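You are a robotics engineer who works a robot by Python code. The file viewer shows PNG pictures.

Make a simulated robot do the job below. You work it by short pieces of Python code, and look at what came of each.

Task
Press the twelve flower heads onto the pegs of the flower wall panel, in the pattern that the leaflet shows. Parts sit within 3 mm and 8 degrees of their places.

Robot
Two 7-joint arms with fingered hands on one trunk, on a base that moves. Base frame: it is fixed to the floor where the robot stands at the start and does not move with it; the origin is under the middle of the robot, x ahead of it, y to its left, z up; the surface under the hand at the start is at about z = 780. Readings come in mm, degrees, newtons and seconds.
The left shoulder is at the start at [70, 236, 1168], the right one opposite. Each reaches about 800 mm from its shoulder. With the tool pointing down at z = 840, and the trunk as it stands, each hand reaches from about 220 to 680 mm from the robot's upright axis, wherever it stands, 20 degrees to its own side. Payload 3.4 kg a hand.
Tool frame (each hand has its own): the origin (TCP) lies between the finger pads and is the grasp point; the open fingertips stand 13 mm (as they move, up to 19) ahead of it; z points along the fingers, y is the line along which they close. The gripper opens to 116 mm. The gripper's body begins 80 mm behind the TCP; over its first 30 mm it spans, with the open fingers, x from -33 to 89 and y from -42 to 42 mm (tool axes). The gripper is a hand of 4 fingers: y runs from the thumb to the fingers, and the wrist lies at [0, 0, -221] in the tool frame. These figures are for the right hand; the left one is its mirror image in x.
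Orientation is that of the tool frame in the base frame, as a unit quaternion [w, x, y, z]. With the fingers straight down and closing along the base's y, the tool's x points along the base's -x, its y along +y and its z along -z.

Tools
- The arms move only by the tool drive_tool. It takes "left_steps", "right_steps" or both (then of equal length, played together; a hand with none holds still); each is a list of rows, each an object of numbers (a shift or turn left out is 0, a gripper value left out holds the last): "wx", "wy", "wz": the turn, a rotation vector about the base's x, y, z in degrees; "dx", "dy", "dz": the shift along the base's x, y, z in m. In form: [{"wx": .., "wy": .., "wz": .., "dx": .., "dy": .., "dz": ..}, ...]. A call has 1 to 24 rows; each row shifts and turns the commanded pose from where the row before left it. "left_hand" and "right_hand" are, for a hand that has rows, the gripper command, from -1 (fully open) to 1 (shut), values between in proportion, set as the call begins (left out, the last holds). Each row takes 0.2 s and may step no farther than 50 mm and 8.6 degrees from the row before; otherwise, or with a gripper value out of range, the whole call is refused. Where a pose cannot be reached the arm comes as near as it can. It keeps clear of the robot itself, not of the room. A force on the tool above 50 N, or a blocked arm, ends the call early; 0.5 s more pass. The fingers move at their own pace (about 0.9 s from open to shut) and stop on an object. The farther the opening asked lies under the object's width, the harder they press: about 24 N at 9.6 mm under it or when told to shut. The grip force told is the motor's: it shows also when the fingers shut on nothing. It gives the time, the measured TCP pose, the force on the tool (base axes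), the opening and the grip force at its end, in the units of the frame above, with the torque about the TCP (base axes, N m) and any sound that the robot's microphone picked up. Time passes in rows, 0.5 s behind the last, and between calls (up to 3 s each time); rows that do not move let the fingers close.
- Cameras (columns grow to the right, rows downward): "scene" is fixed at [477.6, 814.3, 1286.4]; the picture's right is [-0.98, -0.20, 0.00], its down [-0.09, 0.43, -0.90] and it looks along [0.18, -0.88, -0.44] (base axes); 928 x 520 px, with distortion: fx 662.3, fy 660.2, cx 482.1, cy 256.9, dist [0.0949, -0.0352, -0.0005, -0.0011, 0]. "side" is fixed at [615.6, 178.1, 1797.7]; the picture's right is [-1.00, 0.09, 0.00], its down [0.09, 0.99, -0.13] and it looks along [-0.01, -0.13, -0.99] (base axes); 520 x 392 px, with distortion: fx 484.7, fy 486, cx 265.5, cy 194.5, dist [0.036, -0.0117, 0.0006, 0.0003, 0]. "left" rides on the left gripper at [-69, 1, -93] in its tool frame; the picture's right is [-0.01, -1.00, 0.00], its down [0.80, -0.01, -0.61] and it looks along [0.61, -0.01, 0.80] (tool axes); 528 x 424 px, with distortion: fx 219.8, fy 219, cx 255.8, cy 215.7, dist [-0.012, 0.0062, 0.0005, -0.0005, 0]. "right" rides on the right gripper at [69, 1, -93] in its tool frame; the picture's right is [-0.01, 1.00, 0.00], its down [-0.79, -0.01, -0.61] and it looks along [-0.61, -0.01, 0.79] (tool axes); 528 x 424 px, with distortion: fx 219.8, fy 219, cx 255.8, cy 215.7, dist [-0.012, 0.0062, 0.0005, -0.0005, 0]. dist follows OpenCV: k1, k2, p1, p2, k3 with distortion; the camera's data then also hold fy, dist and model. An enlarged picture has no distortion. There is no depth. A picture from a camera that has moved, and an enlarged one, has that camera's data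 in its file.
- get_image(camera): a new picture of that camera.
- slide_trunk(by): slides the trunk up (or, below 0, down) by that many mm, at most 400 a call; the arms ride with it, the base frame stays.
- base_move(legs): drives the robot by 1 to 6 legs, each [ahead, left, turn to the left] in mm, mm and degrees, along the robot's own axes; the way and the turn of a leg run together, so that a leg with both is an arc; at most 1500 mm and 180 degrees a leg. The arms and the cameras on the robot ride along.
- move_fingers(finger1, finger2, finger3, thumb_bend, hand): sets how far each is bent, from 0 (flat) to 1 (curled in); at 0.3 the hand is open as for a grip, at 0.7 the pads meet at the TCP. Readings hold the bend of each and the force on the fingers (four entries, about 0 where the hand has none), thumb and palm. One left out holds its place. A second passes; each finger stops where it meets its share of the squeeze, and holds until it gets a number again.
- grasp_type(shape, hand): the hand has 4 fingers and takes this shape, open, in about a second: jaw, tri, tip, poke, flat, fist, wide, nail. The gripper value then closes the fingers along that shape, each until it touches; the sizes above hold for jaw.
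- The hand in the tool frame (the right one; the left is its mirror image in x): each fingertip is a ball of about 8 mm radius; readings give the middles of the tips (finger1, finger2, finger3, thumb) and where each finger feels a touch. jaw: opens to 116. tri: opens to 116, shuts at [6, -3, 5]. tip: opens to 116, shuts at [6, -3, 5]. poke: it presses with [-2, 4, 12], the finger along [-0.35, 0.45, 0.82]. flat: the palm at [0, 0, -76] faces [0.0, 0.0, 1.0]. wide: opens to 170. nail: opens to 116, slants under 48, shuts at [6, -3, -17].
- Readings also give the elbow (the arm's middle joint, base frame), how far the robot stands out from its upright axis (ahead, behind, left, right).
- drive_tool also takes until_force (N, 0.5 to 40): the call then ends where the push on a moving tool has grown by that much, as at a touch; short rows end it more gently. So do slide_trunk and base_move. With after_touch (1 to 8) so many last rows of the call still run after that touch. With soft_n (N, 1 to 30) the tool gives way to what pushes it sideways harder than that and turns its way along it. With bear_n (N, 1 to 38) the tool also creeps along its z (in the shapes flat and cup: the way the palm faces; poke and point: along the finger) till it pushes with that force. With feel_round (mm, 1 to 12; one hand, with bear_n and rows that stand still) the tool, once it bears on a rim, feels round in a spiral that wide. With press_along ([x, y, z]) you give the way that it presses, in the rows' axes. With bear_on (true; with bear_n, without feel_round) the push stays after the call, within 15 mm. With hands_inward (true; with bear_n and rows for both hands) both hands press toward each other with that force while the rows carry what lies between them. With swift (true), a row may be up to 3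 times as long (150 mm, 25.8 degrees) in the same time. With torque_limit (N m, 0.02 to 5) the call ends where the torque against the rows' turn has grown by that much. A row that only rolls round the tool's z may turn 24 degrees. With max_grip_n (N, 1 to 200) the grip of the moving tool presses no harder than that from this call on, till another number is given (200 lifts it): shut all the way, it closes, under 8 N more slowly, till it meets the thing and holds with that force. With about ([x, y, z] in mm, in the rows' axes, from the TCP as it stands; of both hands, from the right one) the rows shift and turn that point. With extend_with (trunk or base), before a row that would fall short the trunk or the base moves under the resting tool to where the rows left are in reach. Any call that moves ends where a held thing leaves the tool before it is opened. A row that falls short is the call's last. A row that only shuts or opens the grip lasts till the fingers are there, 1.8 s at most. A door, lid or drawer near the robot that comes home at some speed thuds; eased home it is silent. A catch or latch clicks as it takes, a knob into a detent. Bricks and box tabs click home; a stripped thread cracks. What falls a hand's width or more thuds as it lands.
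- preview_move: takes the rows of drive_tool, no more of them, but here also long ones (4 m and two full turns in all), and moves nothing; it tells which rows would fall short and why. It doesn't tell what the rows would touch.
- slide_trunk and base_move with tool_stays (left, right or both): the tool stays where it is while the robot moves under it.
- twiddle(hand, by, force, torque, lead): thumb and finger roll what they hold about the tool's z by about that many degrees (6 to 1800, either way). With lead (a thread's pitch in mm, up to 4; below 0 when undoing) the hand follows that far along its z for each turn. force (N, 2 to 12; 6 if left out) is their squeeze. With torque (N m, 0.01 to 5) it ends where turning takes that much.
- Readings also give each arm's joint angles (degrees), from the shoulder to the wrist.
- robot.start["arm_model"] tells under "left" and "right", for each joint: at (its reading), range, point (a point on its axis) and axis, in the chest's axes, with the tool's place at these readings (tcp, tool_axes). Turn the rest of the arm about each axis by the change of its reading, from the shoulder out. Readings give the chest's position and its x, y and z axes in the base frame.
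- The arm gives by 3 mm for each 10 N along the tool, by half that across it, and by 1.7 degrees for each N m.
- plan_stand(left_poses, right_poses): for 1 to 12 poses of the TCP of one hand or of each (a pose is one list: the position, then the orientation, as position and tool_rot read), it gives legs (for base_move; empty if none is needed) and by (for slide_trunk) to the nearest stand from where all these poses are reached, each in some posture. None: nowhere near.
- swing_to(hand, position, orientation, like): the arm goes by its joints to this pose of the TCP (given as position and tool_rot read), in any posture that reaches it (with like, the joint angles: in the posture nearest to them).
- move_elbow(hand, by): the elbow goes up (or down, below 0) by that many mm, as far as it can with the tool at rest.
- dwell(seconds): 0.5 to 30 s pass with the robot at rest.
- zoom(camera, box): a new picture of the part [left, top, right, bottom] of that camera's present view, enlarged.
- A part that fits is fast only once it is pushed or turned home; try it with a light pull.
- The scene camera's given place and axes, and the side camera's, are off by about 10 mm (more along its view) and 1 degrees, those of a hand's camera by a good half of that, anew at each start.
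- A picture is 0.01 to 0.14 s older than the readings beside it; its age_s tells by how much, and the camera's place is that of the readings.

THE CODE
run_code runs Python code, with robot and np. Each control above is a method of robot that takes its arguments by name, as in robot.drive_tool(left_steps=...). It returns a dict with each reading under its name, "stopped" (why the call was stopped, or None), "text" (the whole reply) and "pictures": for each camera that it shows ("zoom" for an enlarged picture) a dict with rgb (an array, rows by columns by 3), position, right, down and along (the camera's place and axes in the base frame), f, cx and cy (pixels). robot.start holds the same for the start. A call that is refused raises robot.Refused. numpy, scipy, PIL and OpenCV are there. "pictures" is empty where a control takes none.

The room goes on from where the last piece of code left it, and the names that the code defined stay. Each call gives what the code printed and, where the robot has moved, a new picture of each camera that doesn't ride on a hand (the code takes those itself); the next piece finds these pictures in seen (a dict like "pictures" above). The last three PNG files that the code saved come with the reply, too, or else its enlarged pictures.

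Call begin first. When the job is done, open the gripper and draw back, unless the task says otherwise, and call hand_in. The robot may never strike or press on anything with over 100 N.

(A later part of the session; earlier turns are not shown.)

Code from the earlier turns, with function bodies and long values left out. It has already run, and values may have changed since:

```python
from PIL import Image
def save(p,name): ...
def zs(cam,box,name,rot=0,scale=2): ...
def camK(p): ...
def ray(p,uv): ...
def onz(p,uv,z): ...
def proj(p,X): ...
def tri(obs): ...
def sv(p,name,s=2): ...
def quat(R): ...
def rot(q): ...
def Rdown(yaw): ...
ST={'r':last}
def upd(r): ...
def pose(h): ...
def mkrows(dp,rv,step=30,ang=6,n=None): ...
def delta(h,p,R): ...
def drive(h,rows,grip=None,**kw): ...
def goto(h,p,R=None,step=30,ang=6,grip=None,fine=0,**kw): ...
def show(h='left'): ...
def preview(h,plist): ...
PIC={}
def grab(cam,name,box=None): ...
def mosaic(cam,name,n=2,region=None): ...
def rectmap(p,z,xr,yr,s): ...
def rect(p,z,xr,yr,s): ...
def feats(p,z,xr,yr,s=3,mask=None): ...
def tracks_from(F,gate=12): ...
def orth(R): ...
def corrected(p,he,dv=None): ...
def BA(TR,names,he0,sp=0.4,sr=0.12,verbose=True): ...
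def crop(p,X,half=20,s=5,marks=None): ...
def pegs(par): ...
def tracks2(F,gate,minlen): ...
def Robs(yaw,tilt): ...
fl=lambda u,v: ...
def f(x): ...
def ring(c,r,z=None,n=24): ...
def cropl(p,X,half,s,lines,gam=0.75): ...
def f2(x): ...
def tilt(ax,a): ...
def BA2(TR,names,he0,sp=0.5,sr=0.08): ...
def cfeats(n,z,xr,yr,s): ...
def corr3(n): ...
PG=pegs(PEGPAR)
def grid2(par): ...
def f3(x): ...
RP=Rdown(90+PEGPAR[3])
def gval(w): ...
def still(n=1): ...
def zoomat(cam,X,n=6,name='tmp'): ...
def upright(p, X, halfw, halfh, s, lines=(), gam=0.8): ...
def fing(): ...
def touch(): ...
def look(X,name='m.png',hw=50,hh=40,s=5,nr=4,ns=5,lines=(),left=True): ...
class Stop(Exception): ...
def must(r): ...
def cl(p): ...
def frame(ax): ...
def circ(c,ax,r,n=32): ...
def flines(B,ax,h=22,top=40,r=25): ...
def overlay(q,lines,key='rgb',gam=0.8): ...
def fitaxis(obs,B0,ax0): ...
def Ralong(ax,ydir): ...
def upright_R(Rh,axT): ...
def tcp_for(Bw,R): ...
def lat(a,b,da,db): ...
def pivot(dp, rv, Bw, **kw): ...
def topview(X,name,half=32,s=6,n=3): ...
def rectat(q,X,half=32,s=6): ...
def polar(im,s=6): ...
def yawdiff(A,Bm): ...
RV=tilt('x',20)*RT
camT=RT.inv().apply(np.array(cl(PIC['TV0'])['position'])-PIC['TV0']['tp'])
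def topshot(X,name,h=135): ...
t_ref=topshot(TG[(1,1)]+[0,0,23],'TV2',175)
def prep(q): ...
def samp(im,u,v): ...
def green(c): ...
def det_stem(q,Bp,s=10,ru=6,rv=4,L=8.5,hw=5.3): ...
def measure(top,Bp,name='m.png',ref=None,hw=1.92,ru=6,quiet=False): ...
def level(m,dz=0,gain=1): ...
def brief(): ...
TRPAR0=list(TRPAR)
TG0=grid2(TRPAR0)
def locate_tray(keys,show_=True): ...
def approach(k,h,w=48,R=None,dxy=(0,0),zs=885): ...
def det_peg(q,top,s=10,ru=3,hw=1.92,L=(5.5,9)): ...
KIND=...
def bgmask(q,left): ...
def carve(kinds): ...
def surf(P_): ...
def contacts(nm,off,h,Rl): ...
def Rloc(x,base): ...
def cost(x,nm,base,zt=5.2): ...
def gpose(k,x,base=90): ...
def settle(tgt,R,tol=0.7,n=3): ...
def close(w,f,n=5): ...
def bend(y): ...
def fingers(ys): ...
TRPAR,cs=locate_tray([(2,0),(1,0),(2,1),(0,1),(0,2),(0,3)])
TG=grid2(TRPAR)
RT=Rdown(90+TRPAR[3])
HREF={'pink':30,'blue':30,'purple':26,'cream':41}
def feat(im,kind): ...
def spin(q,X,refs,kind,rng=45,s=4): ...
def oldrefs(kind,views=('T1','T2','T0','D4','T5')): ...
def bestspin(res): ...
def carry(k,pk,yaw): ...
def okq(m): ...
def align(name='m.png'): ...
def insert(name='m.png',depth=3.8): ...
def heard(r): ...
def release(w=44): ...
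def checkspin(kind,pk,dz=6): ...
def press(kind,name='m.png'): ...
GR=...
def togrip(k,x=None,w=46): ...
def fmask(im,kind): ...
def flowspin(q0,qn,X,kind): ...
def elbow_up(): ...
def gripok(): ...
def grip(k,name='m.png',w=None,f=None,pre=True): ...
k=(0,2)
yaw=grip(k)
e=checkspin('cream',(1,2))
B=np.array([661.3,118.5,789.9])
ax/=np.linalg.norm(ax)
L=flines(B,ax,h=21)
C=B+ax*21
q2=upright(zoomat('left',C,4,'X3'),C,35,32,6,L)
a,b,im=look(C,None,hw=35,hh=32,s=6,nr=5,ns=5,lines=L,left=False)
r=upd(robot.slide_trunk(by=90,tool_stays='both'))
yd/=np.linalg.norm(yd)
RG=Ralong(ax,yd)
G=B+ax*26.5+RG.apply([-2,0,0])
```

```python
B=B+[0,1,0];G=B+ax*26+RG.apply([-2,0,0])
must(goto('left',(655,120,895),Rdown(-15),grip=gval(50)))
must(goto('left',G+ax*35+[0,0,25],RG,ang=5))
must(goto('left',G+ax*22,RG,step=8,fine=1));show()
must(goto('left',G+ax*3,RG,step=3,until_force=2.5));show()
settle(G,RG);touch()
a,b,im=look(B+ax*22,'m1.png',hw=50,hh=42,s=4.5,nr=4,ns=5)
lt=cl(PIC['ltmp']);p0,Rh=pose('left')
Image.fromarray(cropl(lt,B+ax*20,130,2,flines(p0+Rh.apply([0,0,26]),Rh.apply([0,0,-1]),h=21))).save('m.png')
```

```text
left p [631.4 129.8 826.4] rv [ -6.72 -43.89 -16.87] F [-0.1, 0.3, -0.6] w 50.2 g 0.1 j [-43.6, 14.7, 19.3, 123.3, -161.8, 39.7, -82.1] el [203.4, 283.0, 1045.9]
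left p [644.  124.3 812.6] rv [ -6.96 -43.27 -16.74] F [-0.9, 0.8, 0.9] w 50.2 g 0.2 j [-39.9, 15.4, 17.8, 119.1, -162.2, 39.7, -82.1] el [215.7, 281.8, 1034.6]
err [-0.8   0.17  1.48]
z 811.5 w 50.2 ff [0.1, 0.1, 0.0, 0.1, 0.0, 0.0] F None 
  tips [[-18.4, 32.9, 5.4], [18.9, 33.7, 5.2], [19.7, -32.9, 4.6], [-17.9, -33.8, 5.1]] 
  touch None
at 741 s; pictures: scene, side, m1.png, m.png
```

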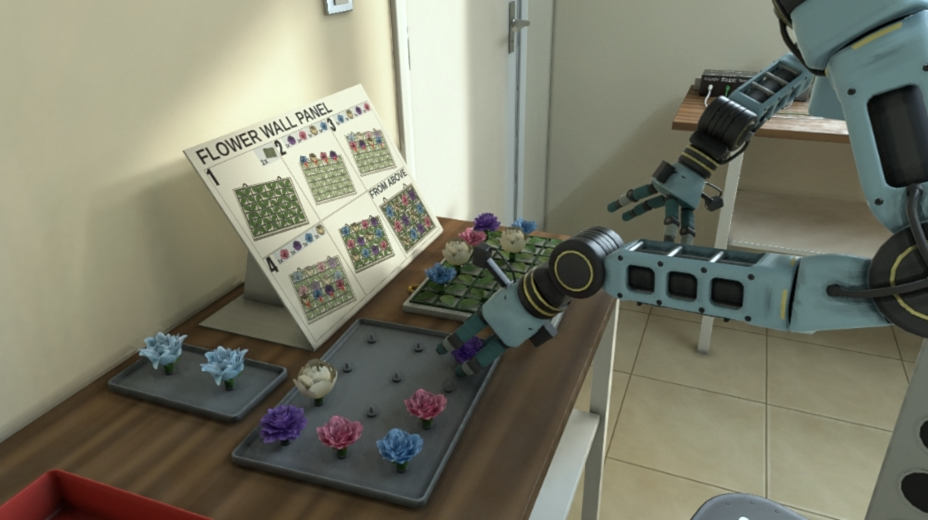

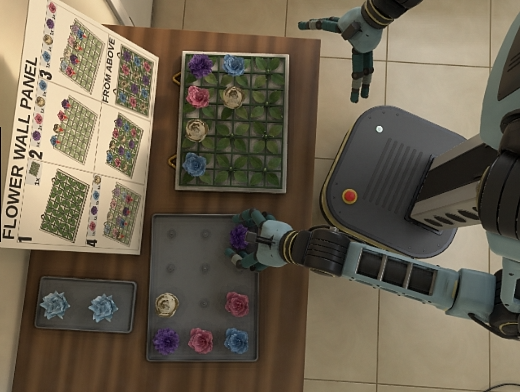

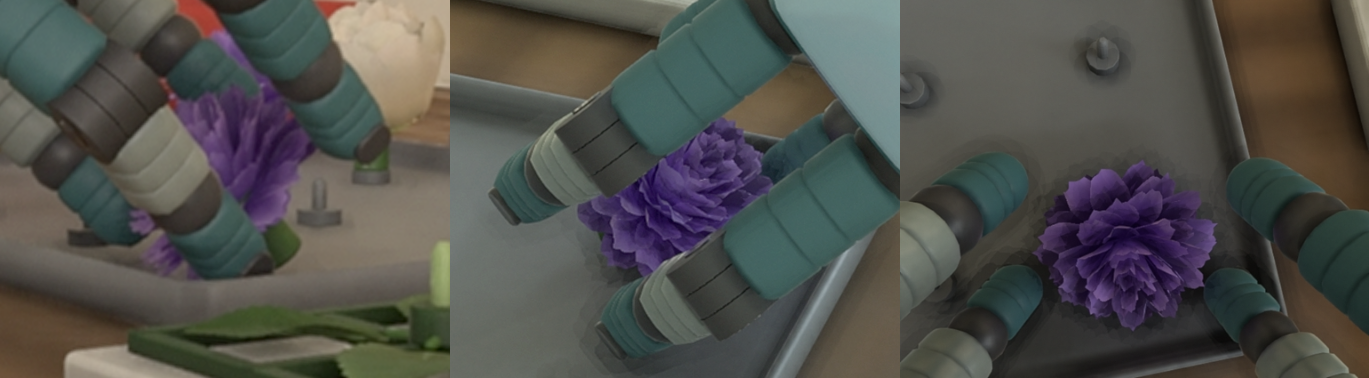

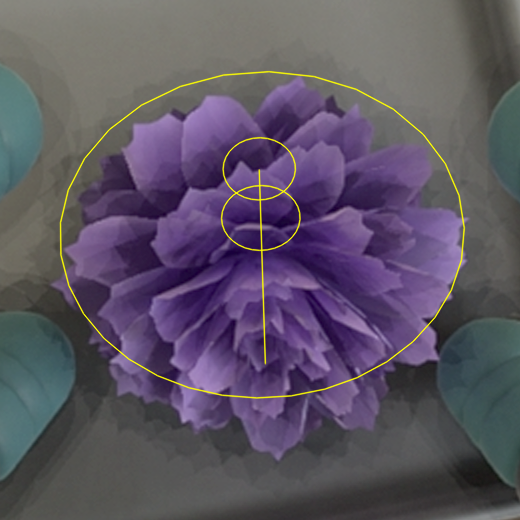

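```python
close(28,2.5,6);brief();touch()
a,b,im1=look(B+ax*22,None,hw=50,hh=42,s=4.5,nr=4,ns=5)
ff=[ST['r']['left_finger forces'][i] for i in(0,1,2,4)]
if min(ff)>0.4:
    must(drive('left',mkrows([-3,1,9],[0,0,0],step=2)+still(2),until_force=3));brief();touch()
    a,b,im2=look(B+ax*22+[0,0,8],None,hw=50,hh=42,s=4.5,nr=4,ns=5);im1=np.vstack([im1,im2])
Image.fromarray(im1).save('m.png')
```

```text
z 811.6 F [0.04, -0.06, -0.12] w 35.6 g 2.7 ff [0.6, 2.1, 1.4, 0.1, 1.2, 0.0] tz [4.8, 4.3, 6.2, 6.9] tipz [3.7, 3.5, 4.1, 4.7]
z 811.6 w 35.6 ff [0.6, 2.1, 1.4, 0.1, 1.2, 0.0] F [0.04, -0.06, -0.12] 
  tips [[-19.0, 24.9, 3.7], [19.0, 25.7, 3.5], [19.2, -26.3, 4.1], [-17.7, -25.9, 4.7]] 
  touch [[-15.5, 18.0, 4.8], [15.8, 20.4, 4.3], [14.9, -21.4, 6.2], [-15.1, -19.1, 6.9]]
z 820.1 F [0.19, -0.33, 0.04] w 35.6 g 2.7 ff [0.7, 2.2, 1.4, 0.0, 1.2, 0.0] tz [5.0, 4.5, 5.8, 7.1] tipz [3.7, 3.5, 4.1, 4.7]
z 820.1 w 35.6 ff [0.7, 2.2, 1.4, 0.0, 1.2, 0.0] F [0.19, -0.33, 0.04] 
  tips [[-19.0, 24.9, 3.7], [19.0, 25.7, 3.5], [19.2, -26.3, 4.1], [-17.7, -25.9, 4.7]] 
  touch [[-15.4, 17.8, 5.0], [16.3, 19.9, 4.5], [14.5, -21.1, 5.8], [-14.8, -20.0, 7.1]]
at 744 s; pictures: scene, side, m.png
```

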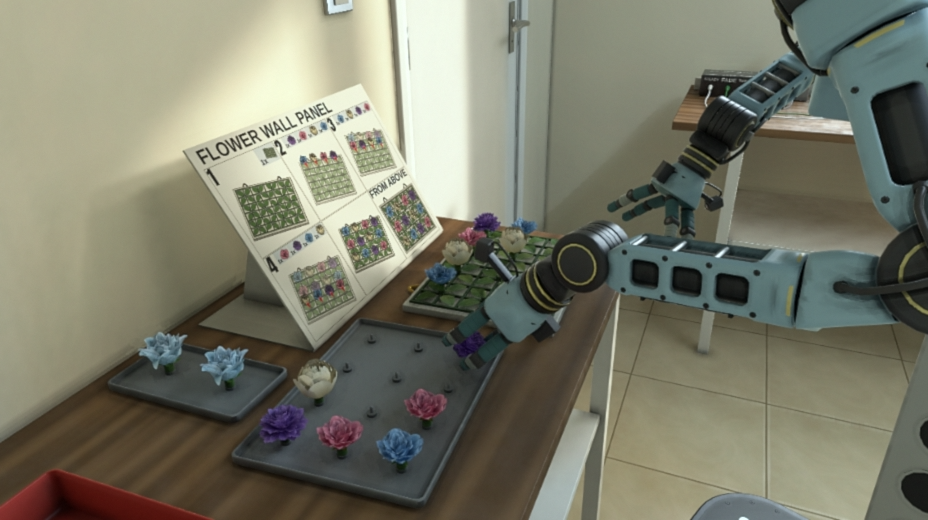

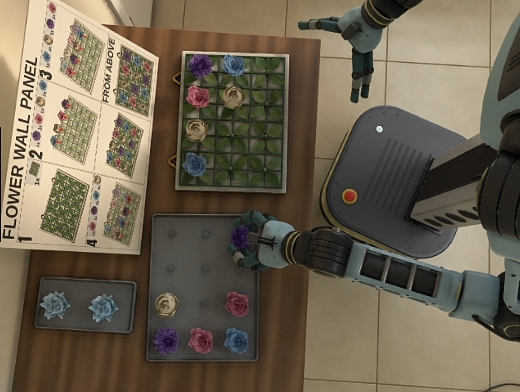

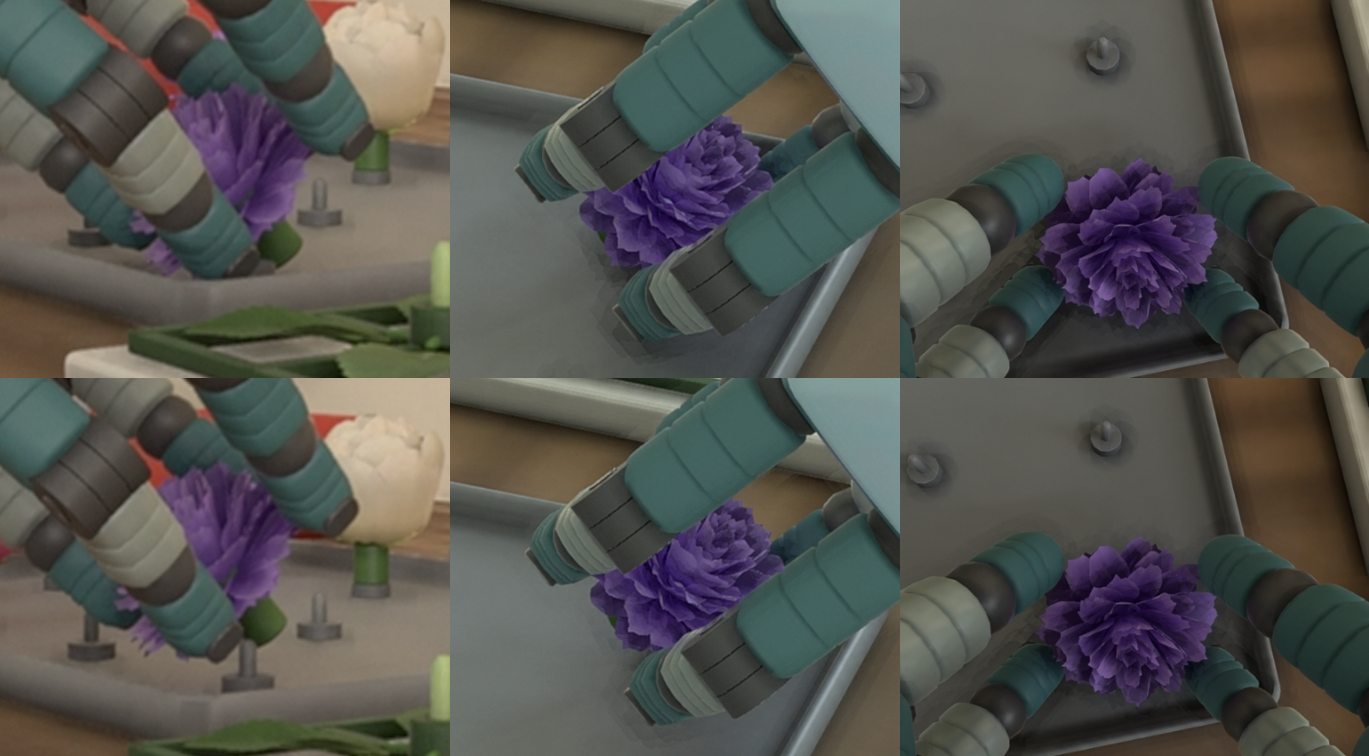

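```python
w0=ST['r']['left_width']
p0,Rh=pose('left')
must(goto('left',p0+[0,0,18],None,step=4))
Rv=Rdown(-15)
print(preview('left',[((655,125,845),Rv)]))
must(goto('left',(655,125,845),Rv,step=4,ang=2));brief();show()
p0,Rh=pose('left')
lt=cl(grab('left','ltmp',[132,80,396,292]))
res=spin(lt,p0+[0,0,-2],oldrefs('purple')+[(cl(PIC['TV2']),TG0[(1,1)]*0+grid2(TRPAR0)[(1,1)]+[0,0,26],TRPAR0[3])],'purple',rng=180);print(res)
a,b,im=look(p0+[0,0,-12],'m.png',hw=45,hh=35,s=5,nr=5,ns=5)
```

```text
every row is in reach
left fingertips at the last pose, as now bent (base frame): [[681.0, 143.0, 840.0], [644.0, 155.0, 840.0], [631.0, 105.0, 840.0], [667.0, 95.0, 839.0]]
z 845.4 F [0.1, -0.2, -0.1] w 35.6 g 2.9 ff [0.8, 1.9, 1.3, 0.2, 1.3, 0.0] tz [4.8, 4.9, 6.3, 6.9] tipz [3.7, 4.8, 4.9, 3.6]
left p [654.7 126.  845.4] rv [  0.     0.11 -15.4 ] F [0.1, -0.2, -0.1] w 35.6 g 2.9 j [-7.4, 42.7, 4.9, 105.2, -136.7, 97.1, -68.1] el [399.6, 293.6, 1051.4]
[(np.float64(-181.8059977953364), 0.32), (np.float64(-115.8059977953364), 0.13), (np.float64(-139.8059977953364), 0.17), (np.float64(-28.8059977953364), 0.17), (np.float64(14.194002204663601), 0.18), (np.float64(-57.8059977953364), 0.15), (np.float64(68.1940022046636), 0.15), (np.float64(-155.8059977953364), 0.15)]
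at 751 s; pictures: scene, side, m.png
```

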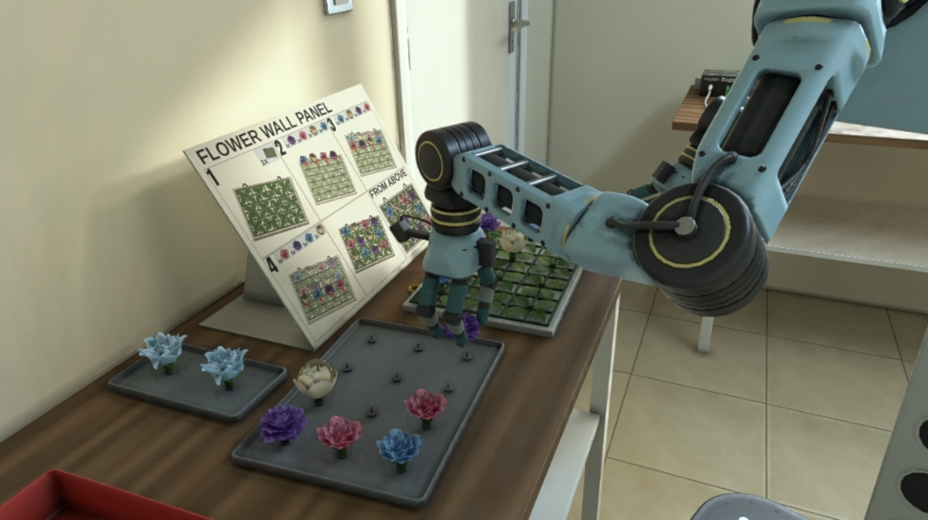

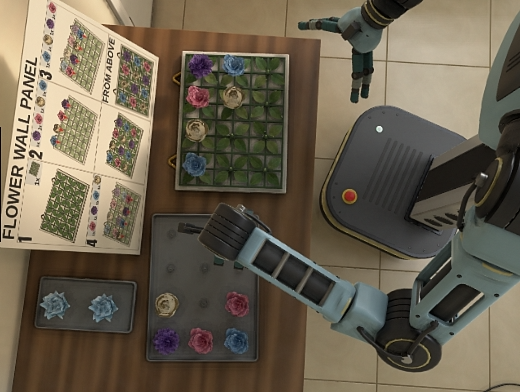

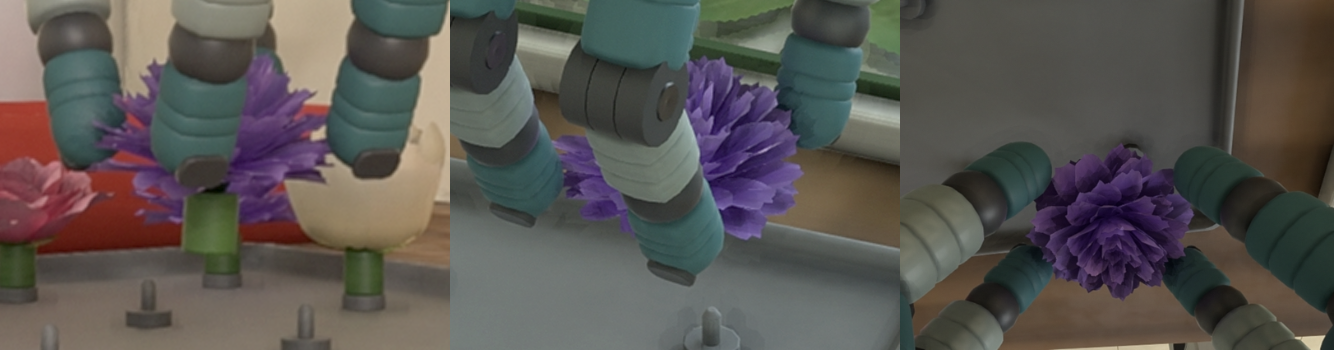

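```python
c=TG[(2,3)];top=c+[0,0,8]
must(goto('left',(c[0],c[1],848),Rdown(84),step=4,ang=3));brief()
must(goto('left',(c[0],c[1],833),Rdown(84),step=4));brief()
X=top+[0,0,3]
qa=upright(zoomat('right',X,6),X,20,22,10);qb=upright(zoomat('scene',X,6),X,20,22,10)
Image.fromarray(np.hstack([qa['view'],qb['view']])).save('m.png')
```

```text
z 848.1 F [0.0, 0.3, 0.2] w 35.6 g 2.7 ff [0.8, 1.9, 1.2, 0.1, 1.2, 0.0] tz [5.2, 5.1, 5.8, 7.3] tipz [3.7, 4.8, 4.9, 3.6]
z 833.7 F [-0.2, 0.3, -0.9] w 35.6 g 2.5 ff [0.8, 1.9, 1.3, 0.0, 1.1, 0.0] tz [5.3, 5.6, 5.6, 6.9] tipz [3.7, 4.8, 4.9, 3.6]
at 760 s; pictures: scene, side, m.png
```

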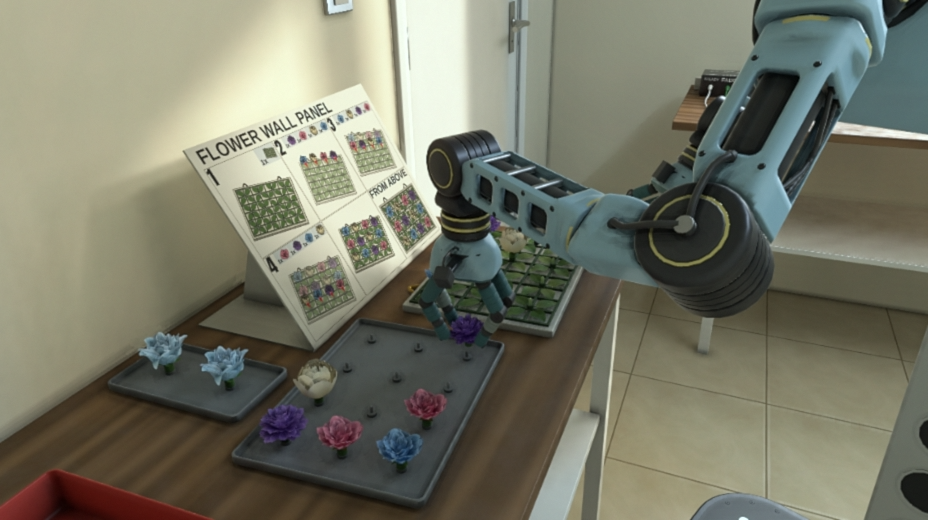

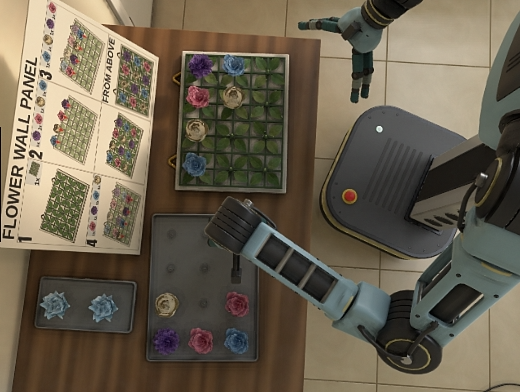

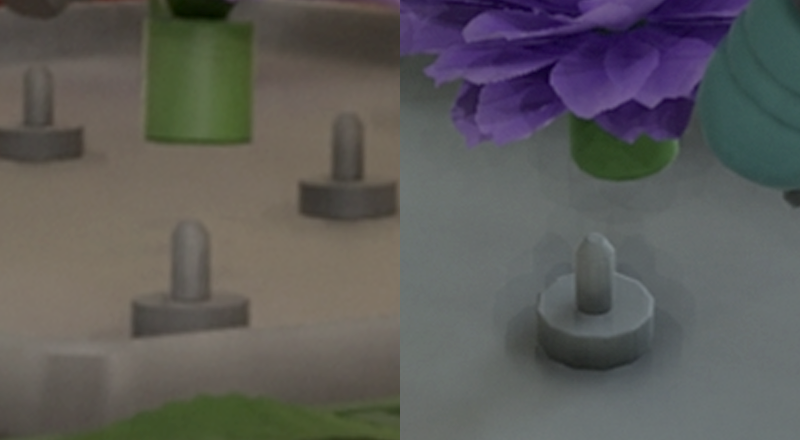

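```python
pinref={'right':(qa['view'],(190,220)),'scene':(qb['view'],(195,234))}
m=measure(top,top+[0,0,8],name='m1.png',ref=pinref)
a,b,im=look(c+[0,0,30],'m2.png',hw=50,hh=40,s=4,nr=4,ns=5)
brief()
```

```text
off [-2.07 -3.76] lean [4.69 4.69] gap 8.2 q [3.98 2.17 1.   1.  ] tcp [647.1 116.8 833.7] F [-0.2, 0.3, -0.9] w 35.6
z 833.7 F [-0.2, 0.3, -0.9] w 35.6 g 2.5 ff [0.8, 1.9, 1.3, 0.0, 1.1, 0.0] tz [5.3, 5.6, 5.6, 6.9] tipz [3.7, 4.8, 4.9, 3.6]
at 760 s; pictures: m1.png, m2.png
```

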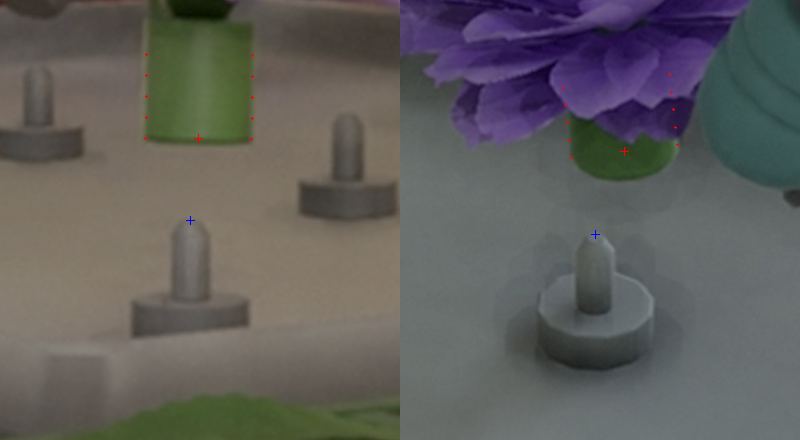

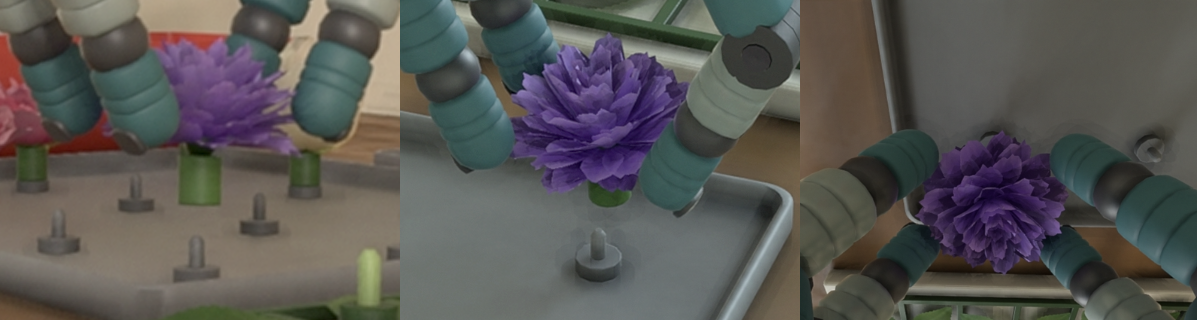

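```python
ims=[]
must(drive('left',mkrows([-m['off'][0],-m['off'][1],-3],[0,0,0],step=2),until_force=1.5))
m=measure(top,top+[0,0,5.2],name=None,ref=pinref,ru=3);ims.append(m['im'])
for i in range(4):
    if m['gap']<2.6 and np.linalg.norm(m['off'])<0.8: break
    dz=-min(2.0,max(0,m['gap']-2.0))
    must(drive('left',mkrows([-0.7*m['off'][0],-0.7*m['off'][1],dz],[0,0,0],n=2)))
    m=measure(top,top+[0,0,m['gap']+dz],name=None,ref=pinref,ru=3);ims.append(m['im'])
Image.fromarray(np.hstack(ims[-2:])).save('m1.png')
```

```text
off [ 0.31 -0.5 ] lean [ 1.25 -1.16] gap 5.2 q [3.99 2.2  0.99 1.  ] tcp [649.6 119.6 829.3] F [-0.3, -0.6, -0.1] w 35.6
off [0.23 0.15] lean [ 1.09 -0.47] gap 4.5 q [4.03 2.15 0.99 1.  ] tcp [649.4 120.6 829.4] F [0.3, 0.3, 0.5] w 35.6
off [-0.55  0.99] lean [-0.97 -2.03] gap 1.8 q [4.04 1.96 0.99 0.99] tcp [648.8 122.3 826.6] F [0.0, 0.0, -0.4] w 35.6
off [ 0.04 -0.08] lean [ 2.93 -0.05] gap 2.3 q [4.   1.99 0.99 0.99] tcp [649.3 120.  827.9] F [0.0, -0.5, -0.1] w 35.6
at 763 s; pictures: scene, side, m1.png
```

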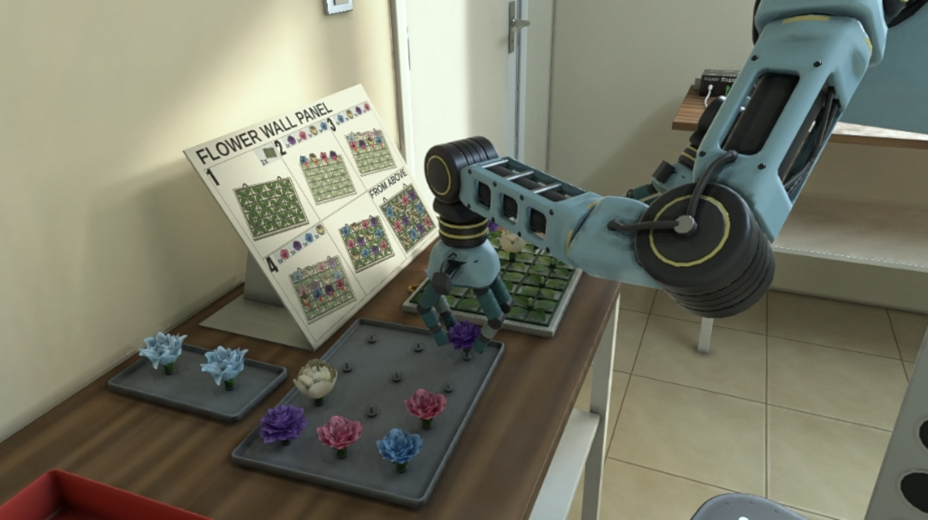

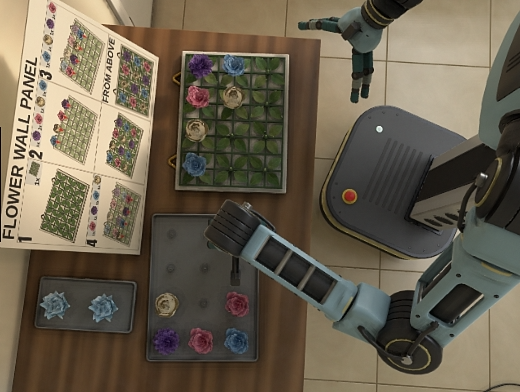

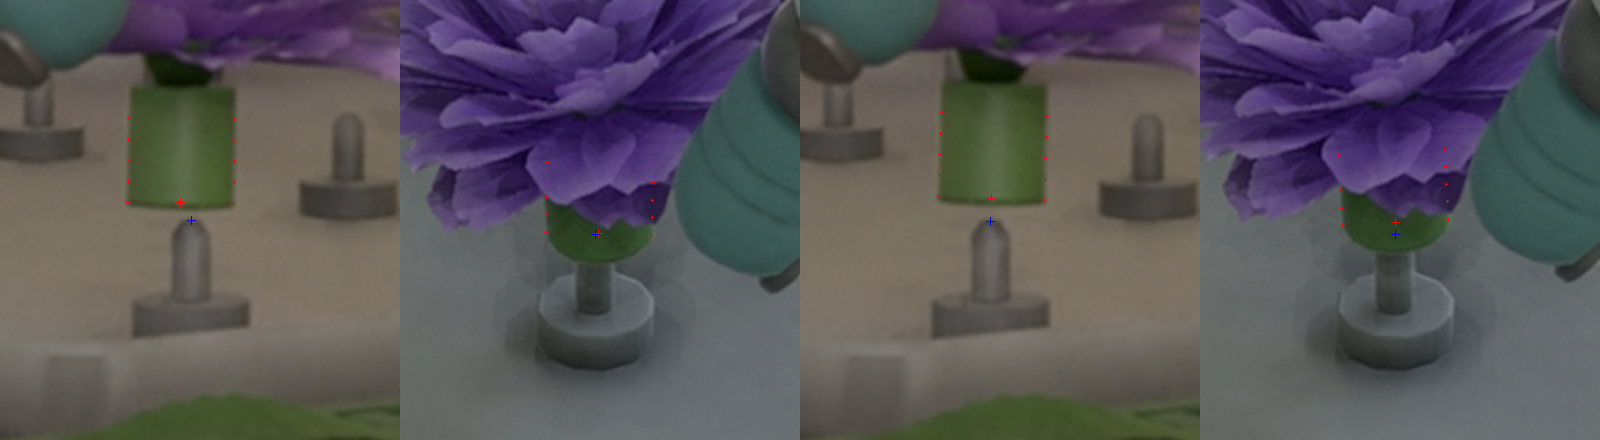

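```python
ims=[]
for i in range(8):
    corr=-0.5*m['off'] if m['gap']>-1 else np.zeros(2)
    dz=-1.8
    r=must(drive('left',mkrows([corr[0],corr[1],dz],[0,0,0],n=2)+still(3)))
    m=measure(top,top+[0,0,m['gap']+dz*0.8],name=None,ref=pinref,ru=2.5);ims.append(np.vstack([m['im'][100:380,100:300],m['im'][100:380,500:700]]))
    Fm=r['left_mean force']
    if m['gap']<-6.8 or Fm[2]>1.2 or np.hypot(*Fm[:2])>1.3: break
Image.fromarray(np.hstack(ims[-7:])).save('m1.png');brief()
```

```text
off [-0.18 -0.28] lean [7.12 6.69] gap -0.4 q [3.86 1.91 0.99 0.99] tcp [648.9 120.3 824.3] F [0.09, 0.43, 0.17] w 35.6
off [0.04 0.51] lean [4.65 2.87] gap -2.7 q [3.86 1.87 0.99 0.97] tcp [649.5 121.7 821.2] F [0.09, 0.23, 0.4] w 35.6
off [0.05 0.15] lean [7.33 7.82] gap -4.6 q [3.89 1.82 0.98 0.92] tcp [649.3 121.7 819.7] F [-0.5, -0.11, 0.26] w 35.6
off [0.33 0.24] lean [2.97 1.76] gap -5.9 q [3.67 1.72 0.98 0.88] tcp [649.3 120.7 817.7] F [-0.14, 0.06, -0.28] w 35.4
off [ 0.47 -0.34] lean [0.92 0.21] gap -7.8 q [3.73 1.61 0.97 0.88] tcp [649.3 119.2 816.9] F [-0.36, -0.14, 1.49] w 35.4
z 816.9 F [-0.36, -0.14, 1.49] w 35.4 g 2.0 ff [1.0, 2.0, 1.4, 0.0, 1.6, 0.0] tz [4.8, 4.8, 6.6, 7.0] tipz [3.7, 4.8, 4.9, 3.6]
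at 769 s; pictures: scene, side, m1.png
```

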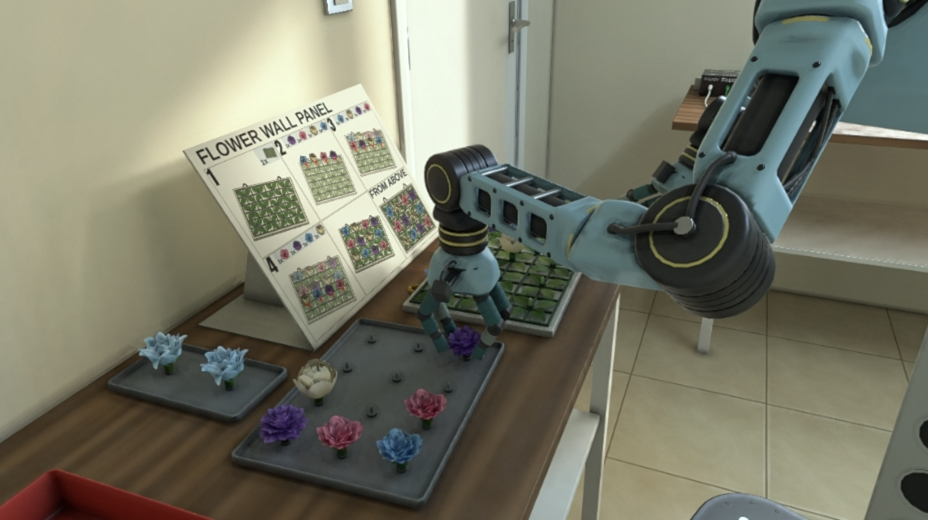

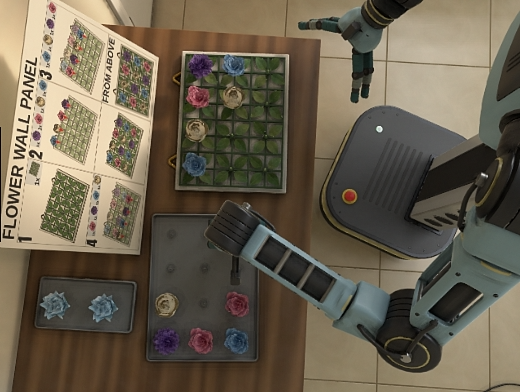

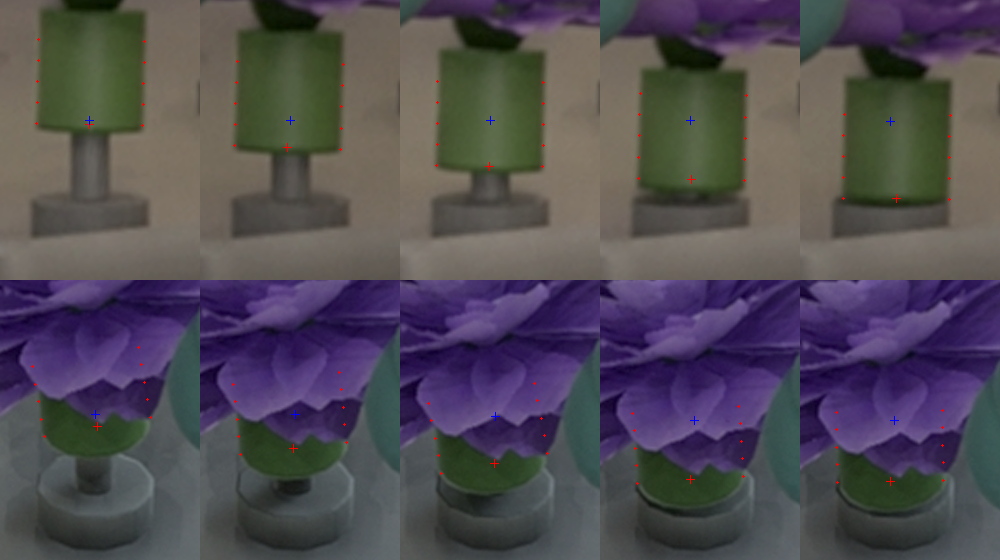

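```python
must(drive('left',mkrows([0,0,0.6],[0,0,0],n=1)+still(1)))
drive('left',still(4),grip=gval(48));brief()
must(drive('left',mkrows([0,0,28],[0,0,0],step=4),until_force=2.5))
must(goto('left',(c[0],c[1],900),None,step=10))
r=upd(robot.slide_trunk(by=-90,tool_stays='both'));print(r['stopped'],r['left_position'],r['right_position'],r['left_elbow'])
elbow_up()
a,b,im=look(c+[0,0,20],'m2.png',hw=40,hh=32,s=5,nr=5,ns=6,left=False)
print(ST['r']['text'])
```

```text
z 816.8 F [-0.09, 0.08, 0.59] w 47.7 g 0.0 ff [0.0, 0.0, 0.0, 0.1, 0.0, 0.0] tz [] tipz [4.2, 5.5, 5.0, 5.7]
None [648.6, 118.0, 900.3] [429.1, -210.9, 830.2] [444.1, 324.8, 1022.7]
elbow [460.1, 360.3, 1150.6]
clock: 778.7
left_position: [648.8, 117.8, 899.5]
left_tool_rot: [0.001, -0.673, 0.74, 0.002]
left_force: [0.1, 0.6, 0.1]
left_ft_torque: [0.02, -0.02, 0.0]
left_width: 47.7
left_grip_force: 0.1
left_shape: jaw
left_bend: [0.54, 0.53, 0.53, 0.54]
left_finger forces: [0.0, 0.0, 0.1, 0.0, 0.0, 0.0]
left_fingertips: [[-19.0, 31.7, 4.2], [18.6, 31.4, 5.5], [19.6, -32.3, 5.0], [-18.3, -32.7, 5.7]]
left_joint angles: [-24.3, 86.9, 17.9, 118.6, -95.9, 85.8, 52.6]
left_elbow: [460.1, 360.3, 1150.6]
right_position: [427.9, -211.7, 829.5]
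right_tool_rot: [0.292, -0.234, 0.924, 0.077]
right_force: [-0.2, 0.3, -0.4]
right_ft_torque: [0.01, -0.02, -0.02]
right_width: 166.2
right_grip_force: 0.1
right_shape: wide
right_bend: [0.0, 0.0, 0.0, 0.06]
right_finger forces: [0.0, 0.1, 0.0, 0.0, 0.0, 0.0]
right_fingertips: [[19.0, 92.4, -12.2], [-18.8, 92.3, -11.2], [-18.9, -92.4, -11.9], [19.0, -93.2, -11.9]]
right_joint angles: [57.8, 44.9, -93.3, 130.5, -144.0, 55.3, 125.8]
right_elbow: [133.3, -509.7, 1049.1]
trunk travel left (down, up): [-669.0, 271.0]
robot x, y, heading: [125.7, -30.6, -30.6]
stands out: [450.0, 263.0, 575.0, 470.0]
chest position: [125.8, -35.1, 1164.9]
chest axes: [[0.8628, -0.5056, -0.0018], [0.5056, 0.8628, -0.0009], [0.002, -0.0001, 1.0]]
at 779 s; pictures: scene, side, m2.png
```

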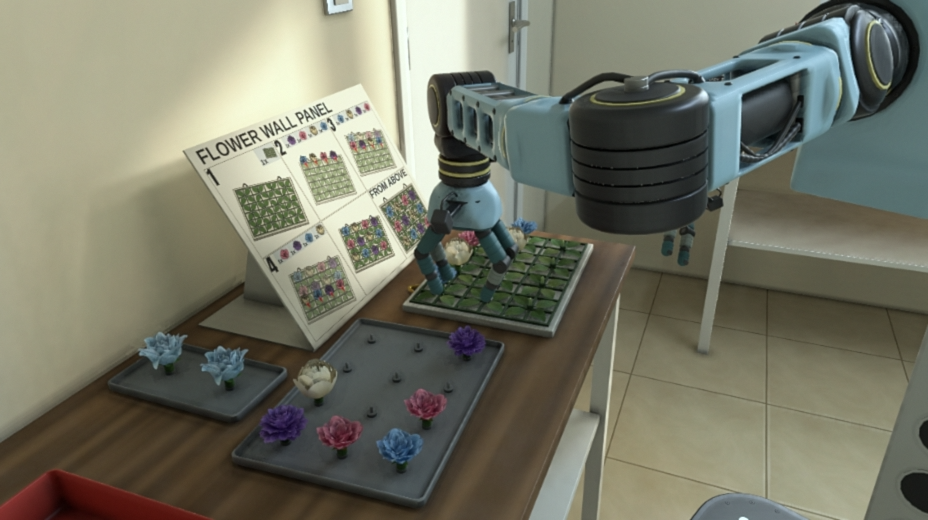

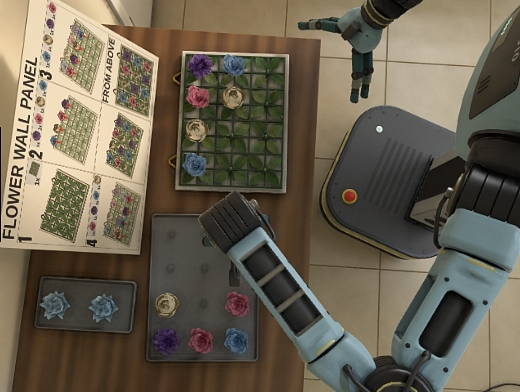

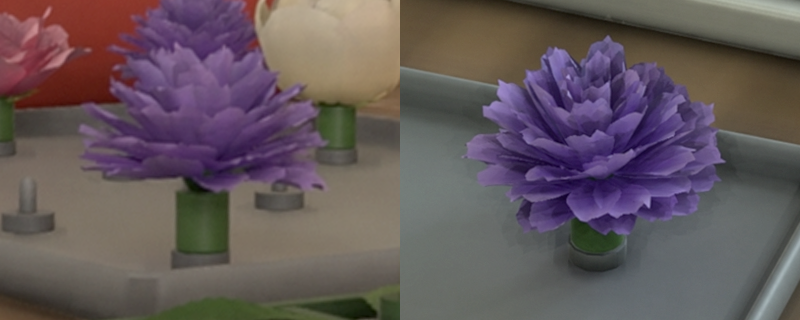

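```python
print(RV.as_matrix().round(2), camT)
X=c+[0,0,23]
tp=np.array(X)+[0,0,175]-RV.apply(camT);print(tp)
t_now=topshot(X,'TV1',175)
print(yawdiff(t_now,t_ref))
Image.fromarray(np.hstack([t_ref,t_now]).astype(np.uint8)).save('m1.png')
```

```text
[[-0.14 -0.99 -0.  ]
 [-0.93  0.13  0.34]
 [-0.34  0.05 -0.94]] [-66.55   3.4  -81.44]
[643.01  82.55 885.77]
[(np.float64(-76.0), 0.61), (np.float64(-21.0), 0.16), (np.float64(27.5), 0.09), (np.float64(-8.0), 0.09)]
at 781 s; pictures: scene, side, m1.png
```

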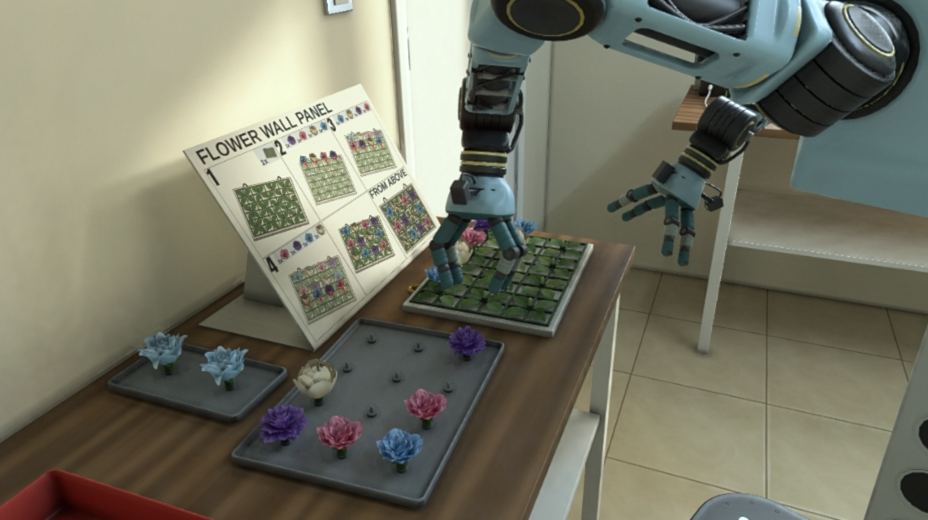

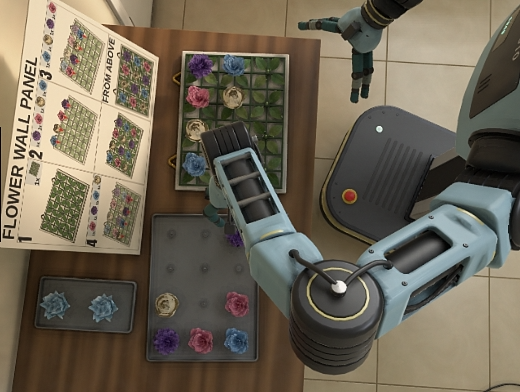

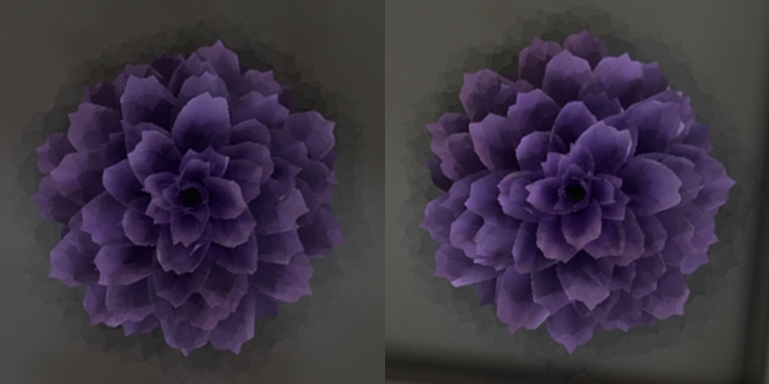

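```python
yawF=-7.8-76.0
x=np.array([0,0,30,yawF-TRPAR[3],0,0.])
tgt,Rg=gpose((2,3),x);print(tgt,Rg.as_matrix().round(2),(Rg*Rdown(6.2).inv()).as_rotvec(degrees=True))
P=PG[(1,1)]
print(preview('left',[((tgt[0],tgt[1],895),RT),((tgt[0],tgt[1],895),Rg),(tgt,Rg),((tgt[0],tgt[1],895),Rg),((P[0],P[1],895),RP)]))
```

```text
[648.68 117.09 817.01] [[-0.99 -0.11  0.  ]
 [-0.11  0.99  0.  ]
 [-0.    0.   -1.  ]] [0. 0. 0.]
every row is in reach
left fingertips at the last pose, as now bent (base frame): [[615.0, -64.0, 890.0], [611.0, -102.0, 889.0], [674.0, -110.0, 889.0], [679.0, -72.0, 889.0]]
at 781 s; pictures: scene, side
```

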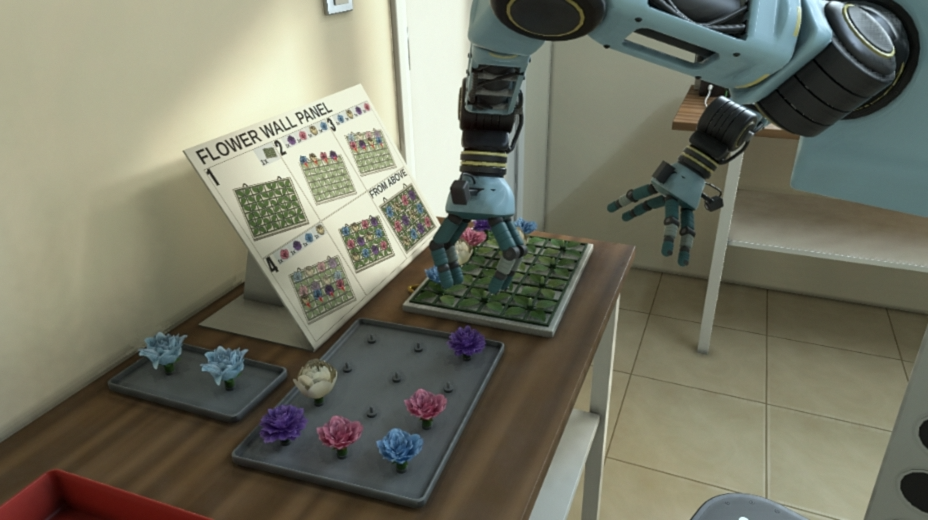

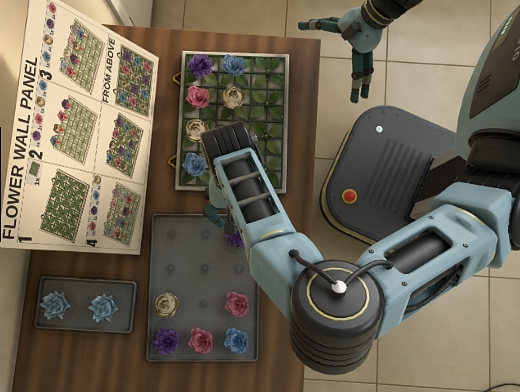

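```python
k=(2,3)
must(goto('left',(tgt[0],tgt[1],897),RT,ang=6))
togrip(k,x=x)
ref0=cl(grab('left','lpre',[132,80,396,292]))
close(30,2);close(30,4,4);brief()
a,b,im=look(c+[0,0,26],'m1.png',hw=45,hh=32,s=4,nr=5,ns=5)
X=c+[0,0,HREF['purple']]
print(spin(cl(PIC['ltmp']),X+[0,0,1],[(ref0,X,yawF)],'purple'))
print(spin(cl(PIC['ltmp']),X+[0,0,1],oldrefs('purple'),'purple',rng=100))
gripok()
```

```text
err [-0.48 -0.49  0.59]
z 817.0 F [0.19, 0.56, 0.34] w 35.4 g 3.2 ff [2.4, 1.1, 1.7, 0.1, 1.2, 0.0] tz [4.9, 4.3, 5.2, 5.7] tipz [4.2, 4.9, 4.7, 4.1]
[(-84.8, 0.85)]
[(np.float64(-85.8059977953364), 0.13), (np.float64(-84.8059977953364), 0.19), (np.float64(-92.8059977953364), 0.29), (np.float64(-78.8059977953364), 0.19), (np.float64(-49.8059977953364), 0.13), (np.float64(70.1940022046636), 0.15), (np.float64(11.194002204663601), 0.16)]
Traceback (most recent call last):
  File "code118", line 11, in <module>
    gripok()
    ~~~~~~^^
  File "code100", line 5, in gripok
    if min(ff)<0.6 or sum(ff)<7.5: raise Stop('weak grip')
                                   ^^^^^^^^^^^^^^^^^^^^^^^
Stop: weak grip
at 796 s; pictures: scene, side, m1.png
```

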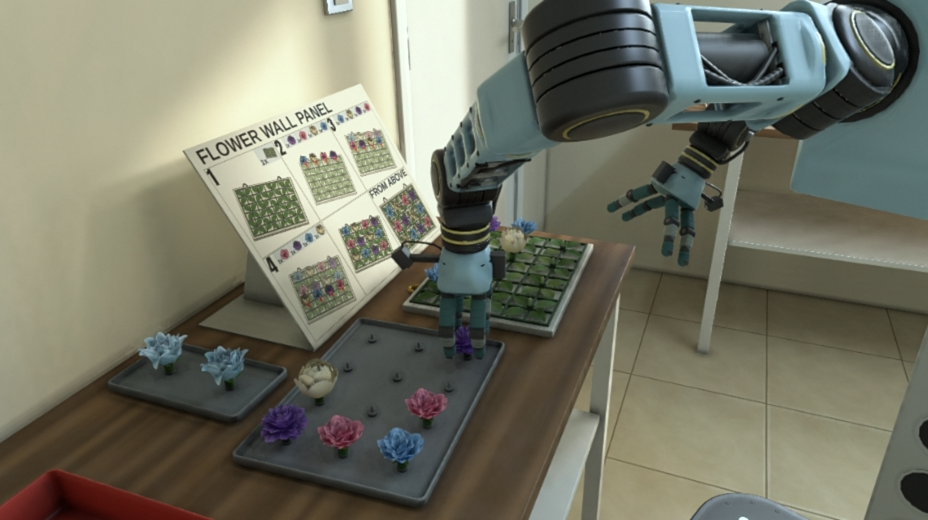

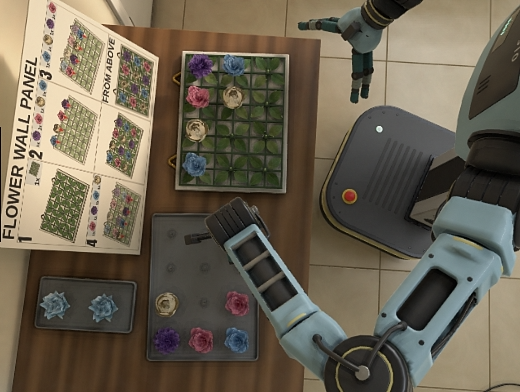

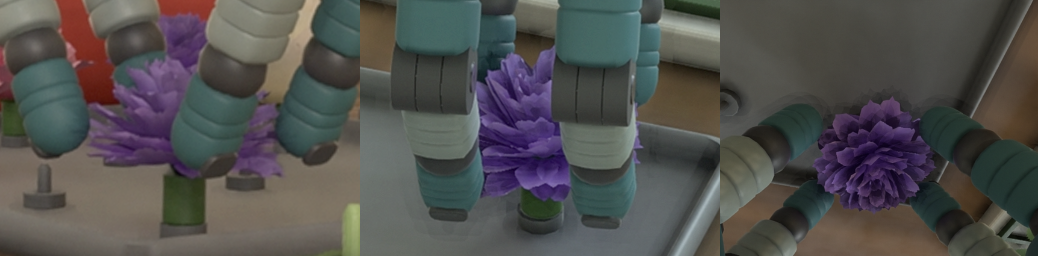

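```python
close(26.5,4,4);brief()
a,b,im=look(c+[0,0,26],'m1.png',hw=45,hh=32,s=4,nr=5,ns=5)
print(spin(cl(PIC['ltmp']),X+[0,0,1],[(ref0,X,yawF)],'purple'))
print(TRPAR)
tp_,cs=locate_tray([(0,2),(0,3),(1,2),(1,1),(2,2)])
gripok()
```

```text
z 817.0 F [-0.14, 0.46, 0.42] w 35.4 g 3.3 ff [2.3, 1.1, 1.8, 0.0, 1.3, 0.0] tz [4.8, 5.5, 5.2, 6.2] tipz [4.2, 4.9, 4.7, 4.1]
[(-84.8, 0.85)]
[np.float64(728.5607002604335), np.float64(212.8875624999613), np.float64(787.0106285877331), np.float64(-6.222706793437121), np.float64(69.02277023349107), np.float64(69.25843092487563)]
tray [726.32 211.91  -5.88] shift [4.42 0.6  1.92] res [-0.31 -1.42 -1.09 -3.32  7.35  0.44 -4.26 10.22  7.99 -0.21] [0.56, 0.62, 0.56, 0.47, 0.44]
Traceback (most recent call last):
  File "code119", line 7, in <module>
    gripok()
    ~~~~~~^^
  File "code100", line 5, in gripok
    if min(ff)<0.6 or sum(ff)<7.5: raise Stop('weak grip')
                                   ^^^^^^^^^^^^^^^^^^^^^^^
Stop: weak grip
at 797 s; pictures: scene, side, m1.png
```

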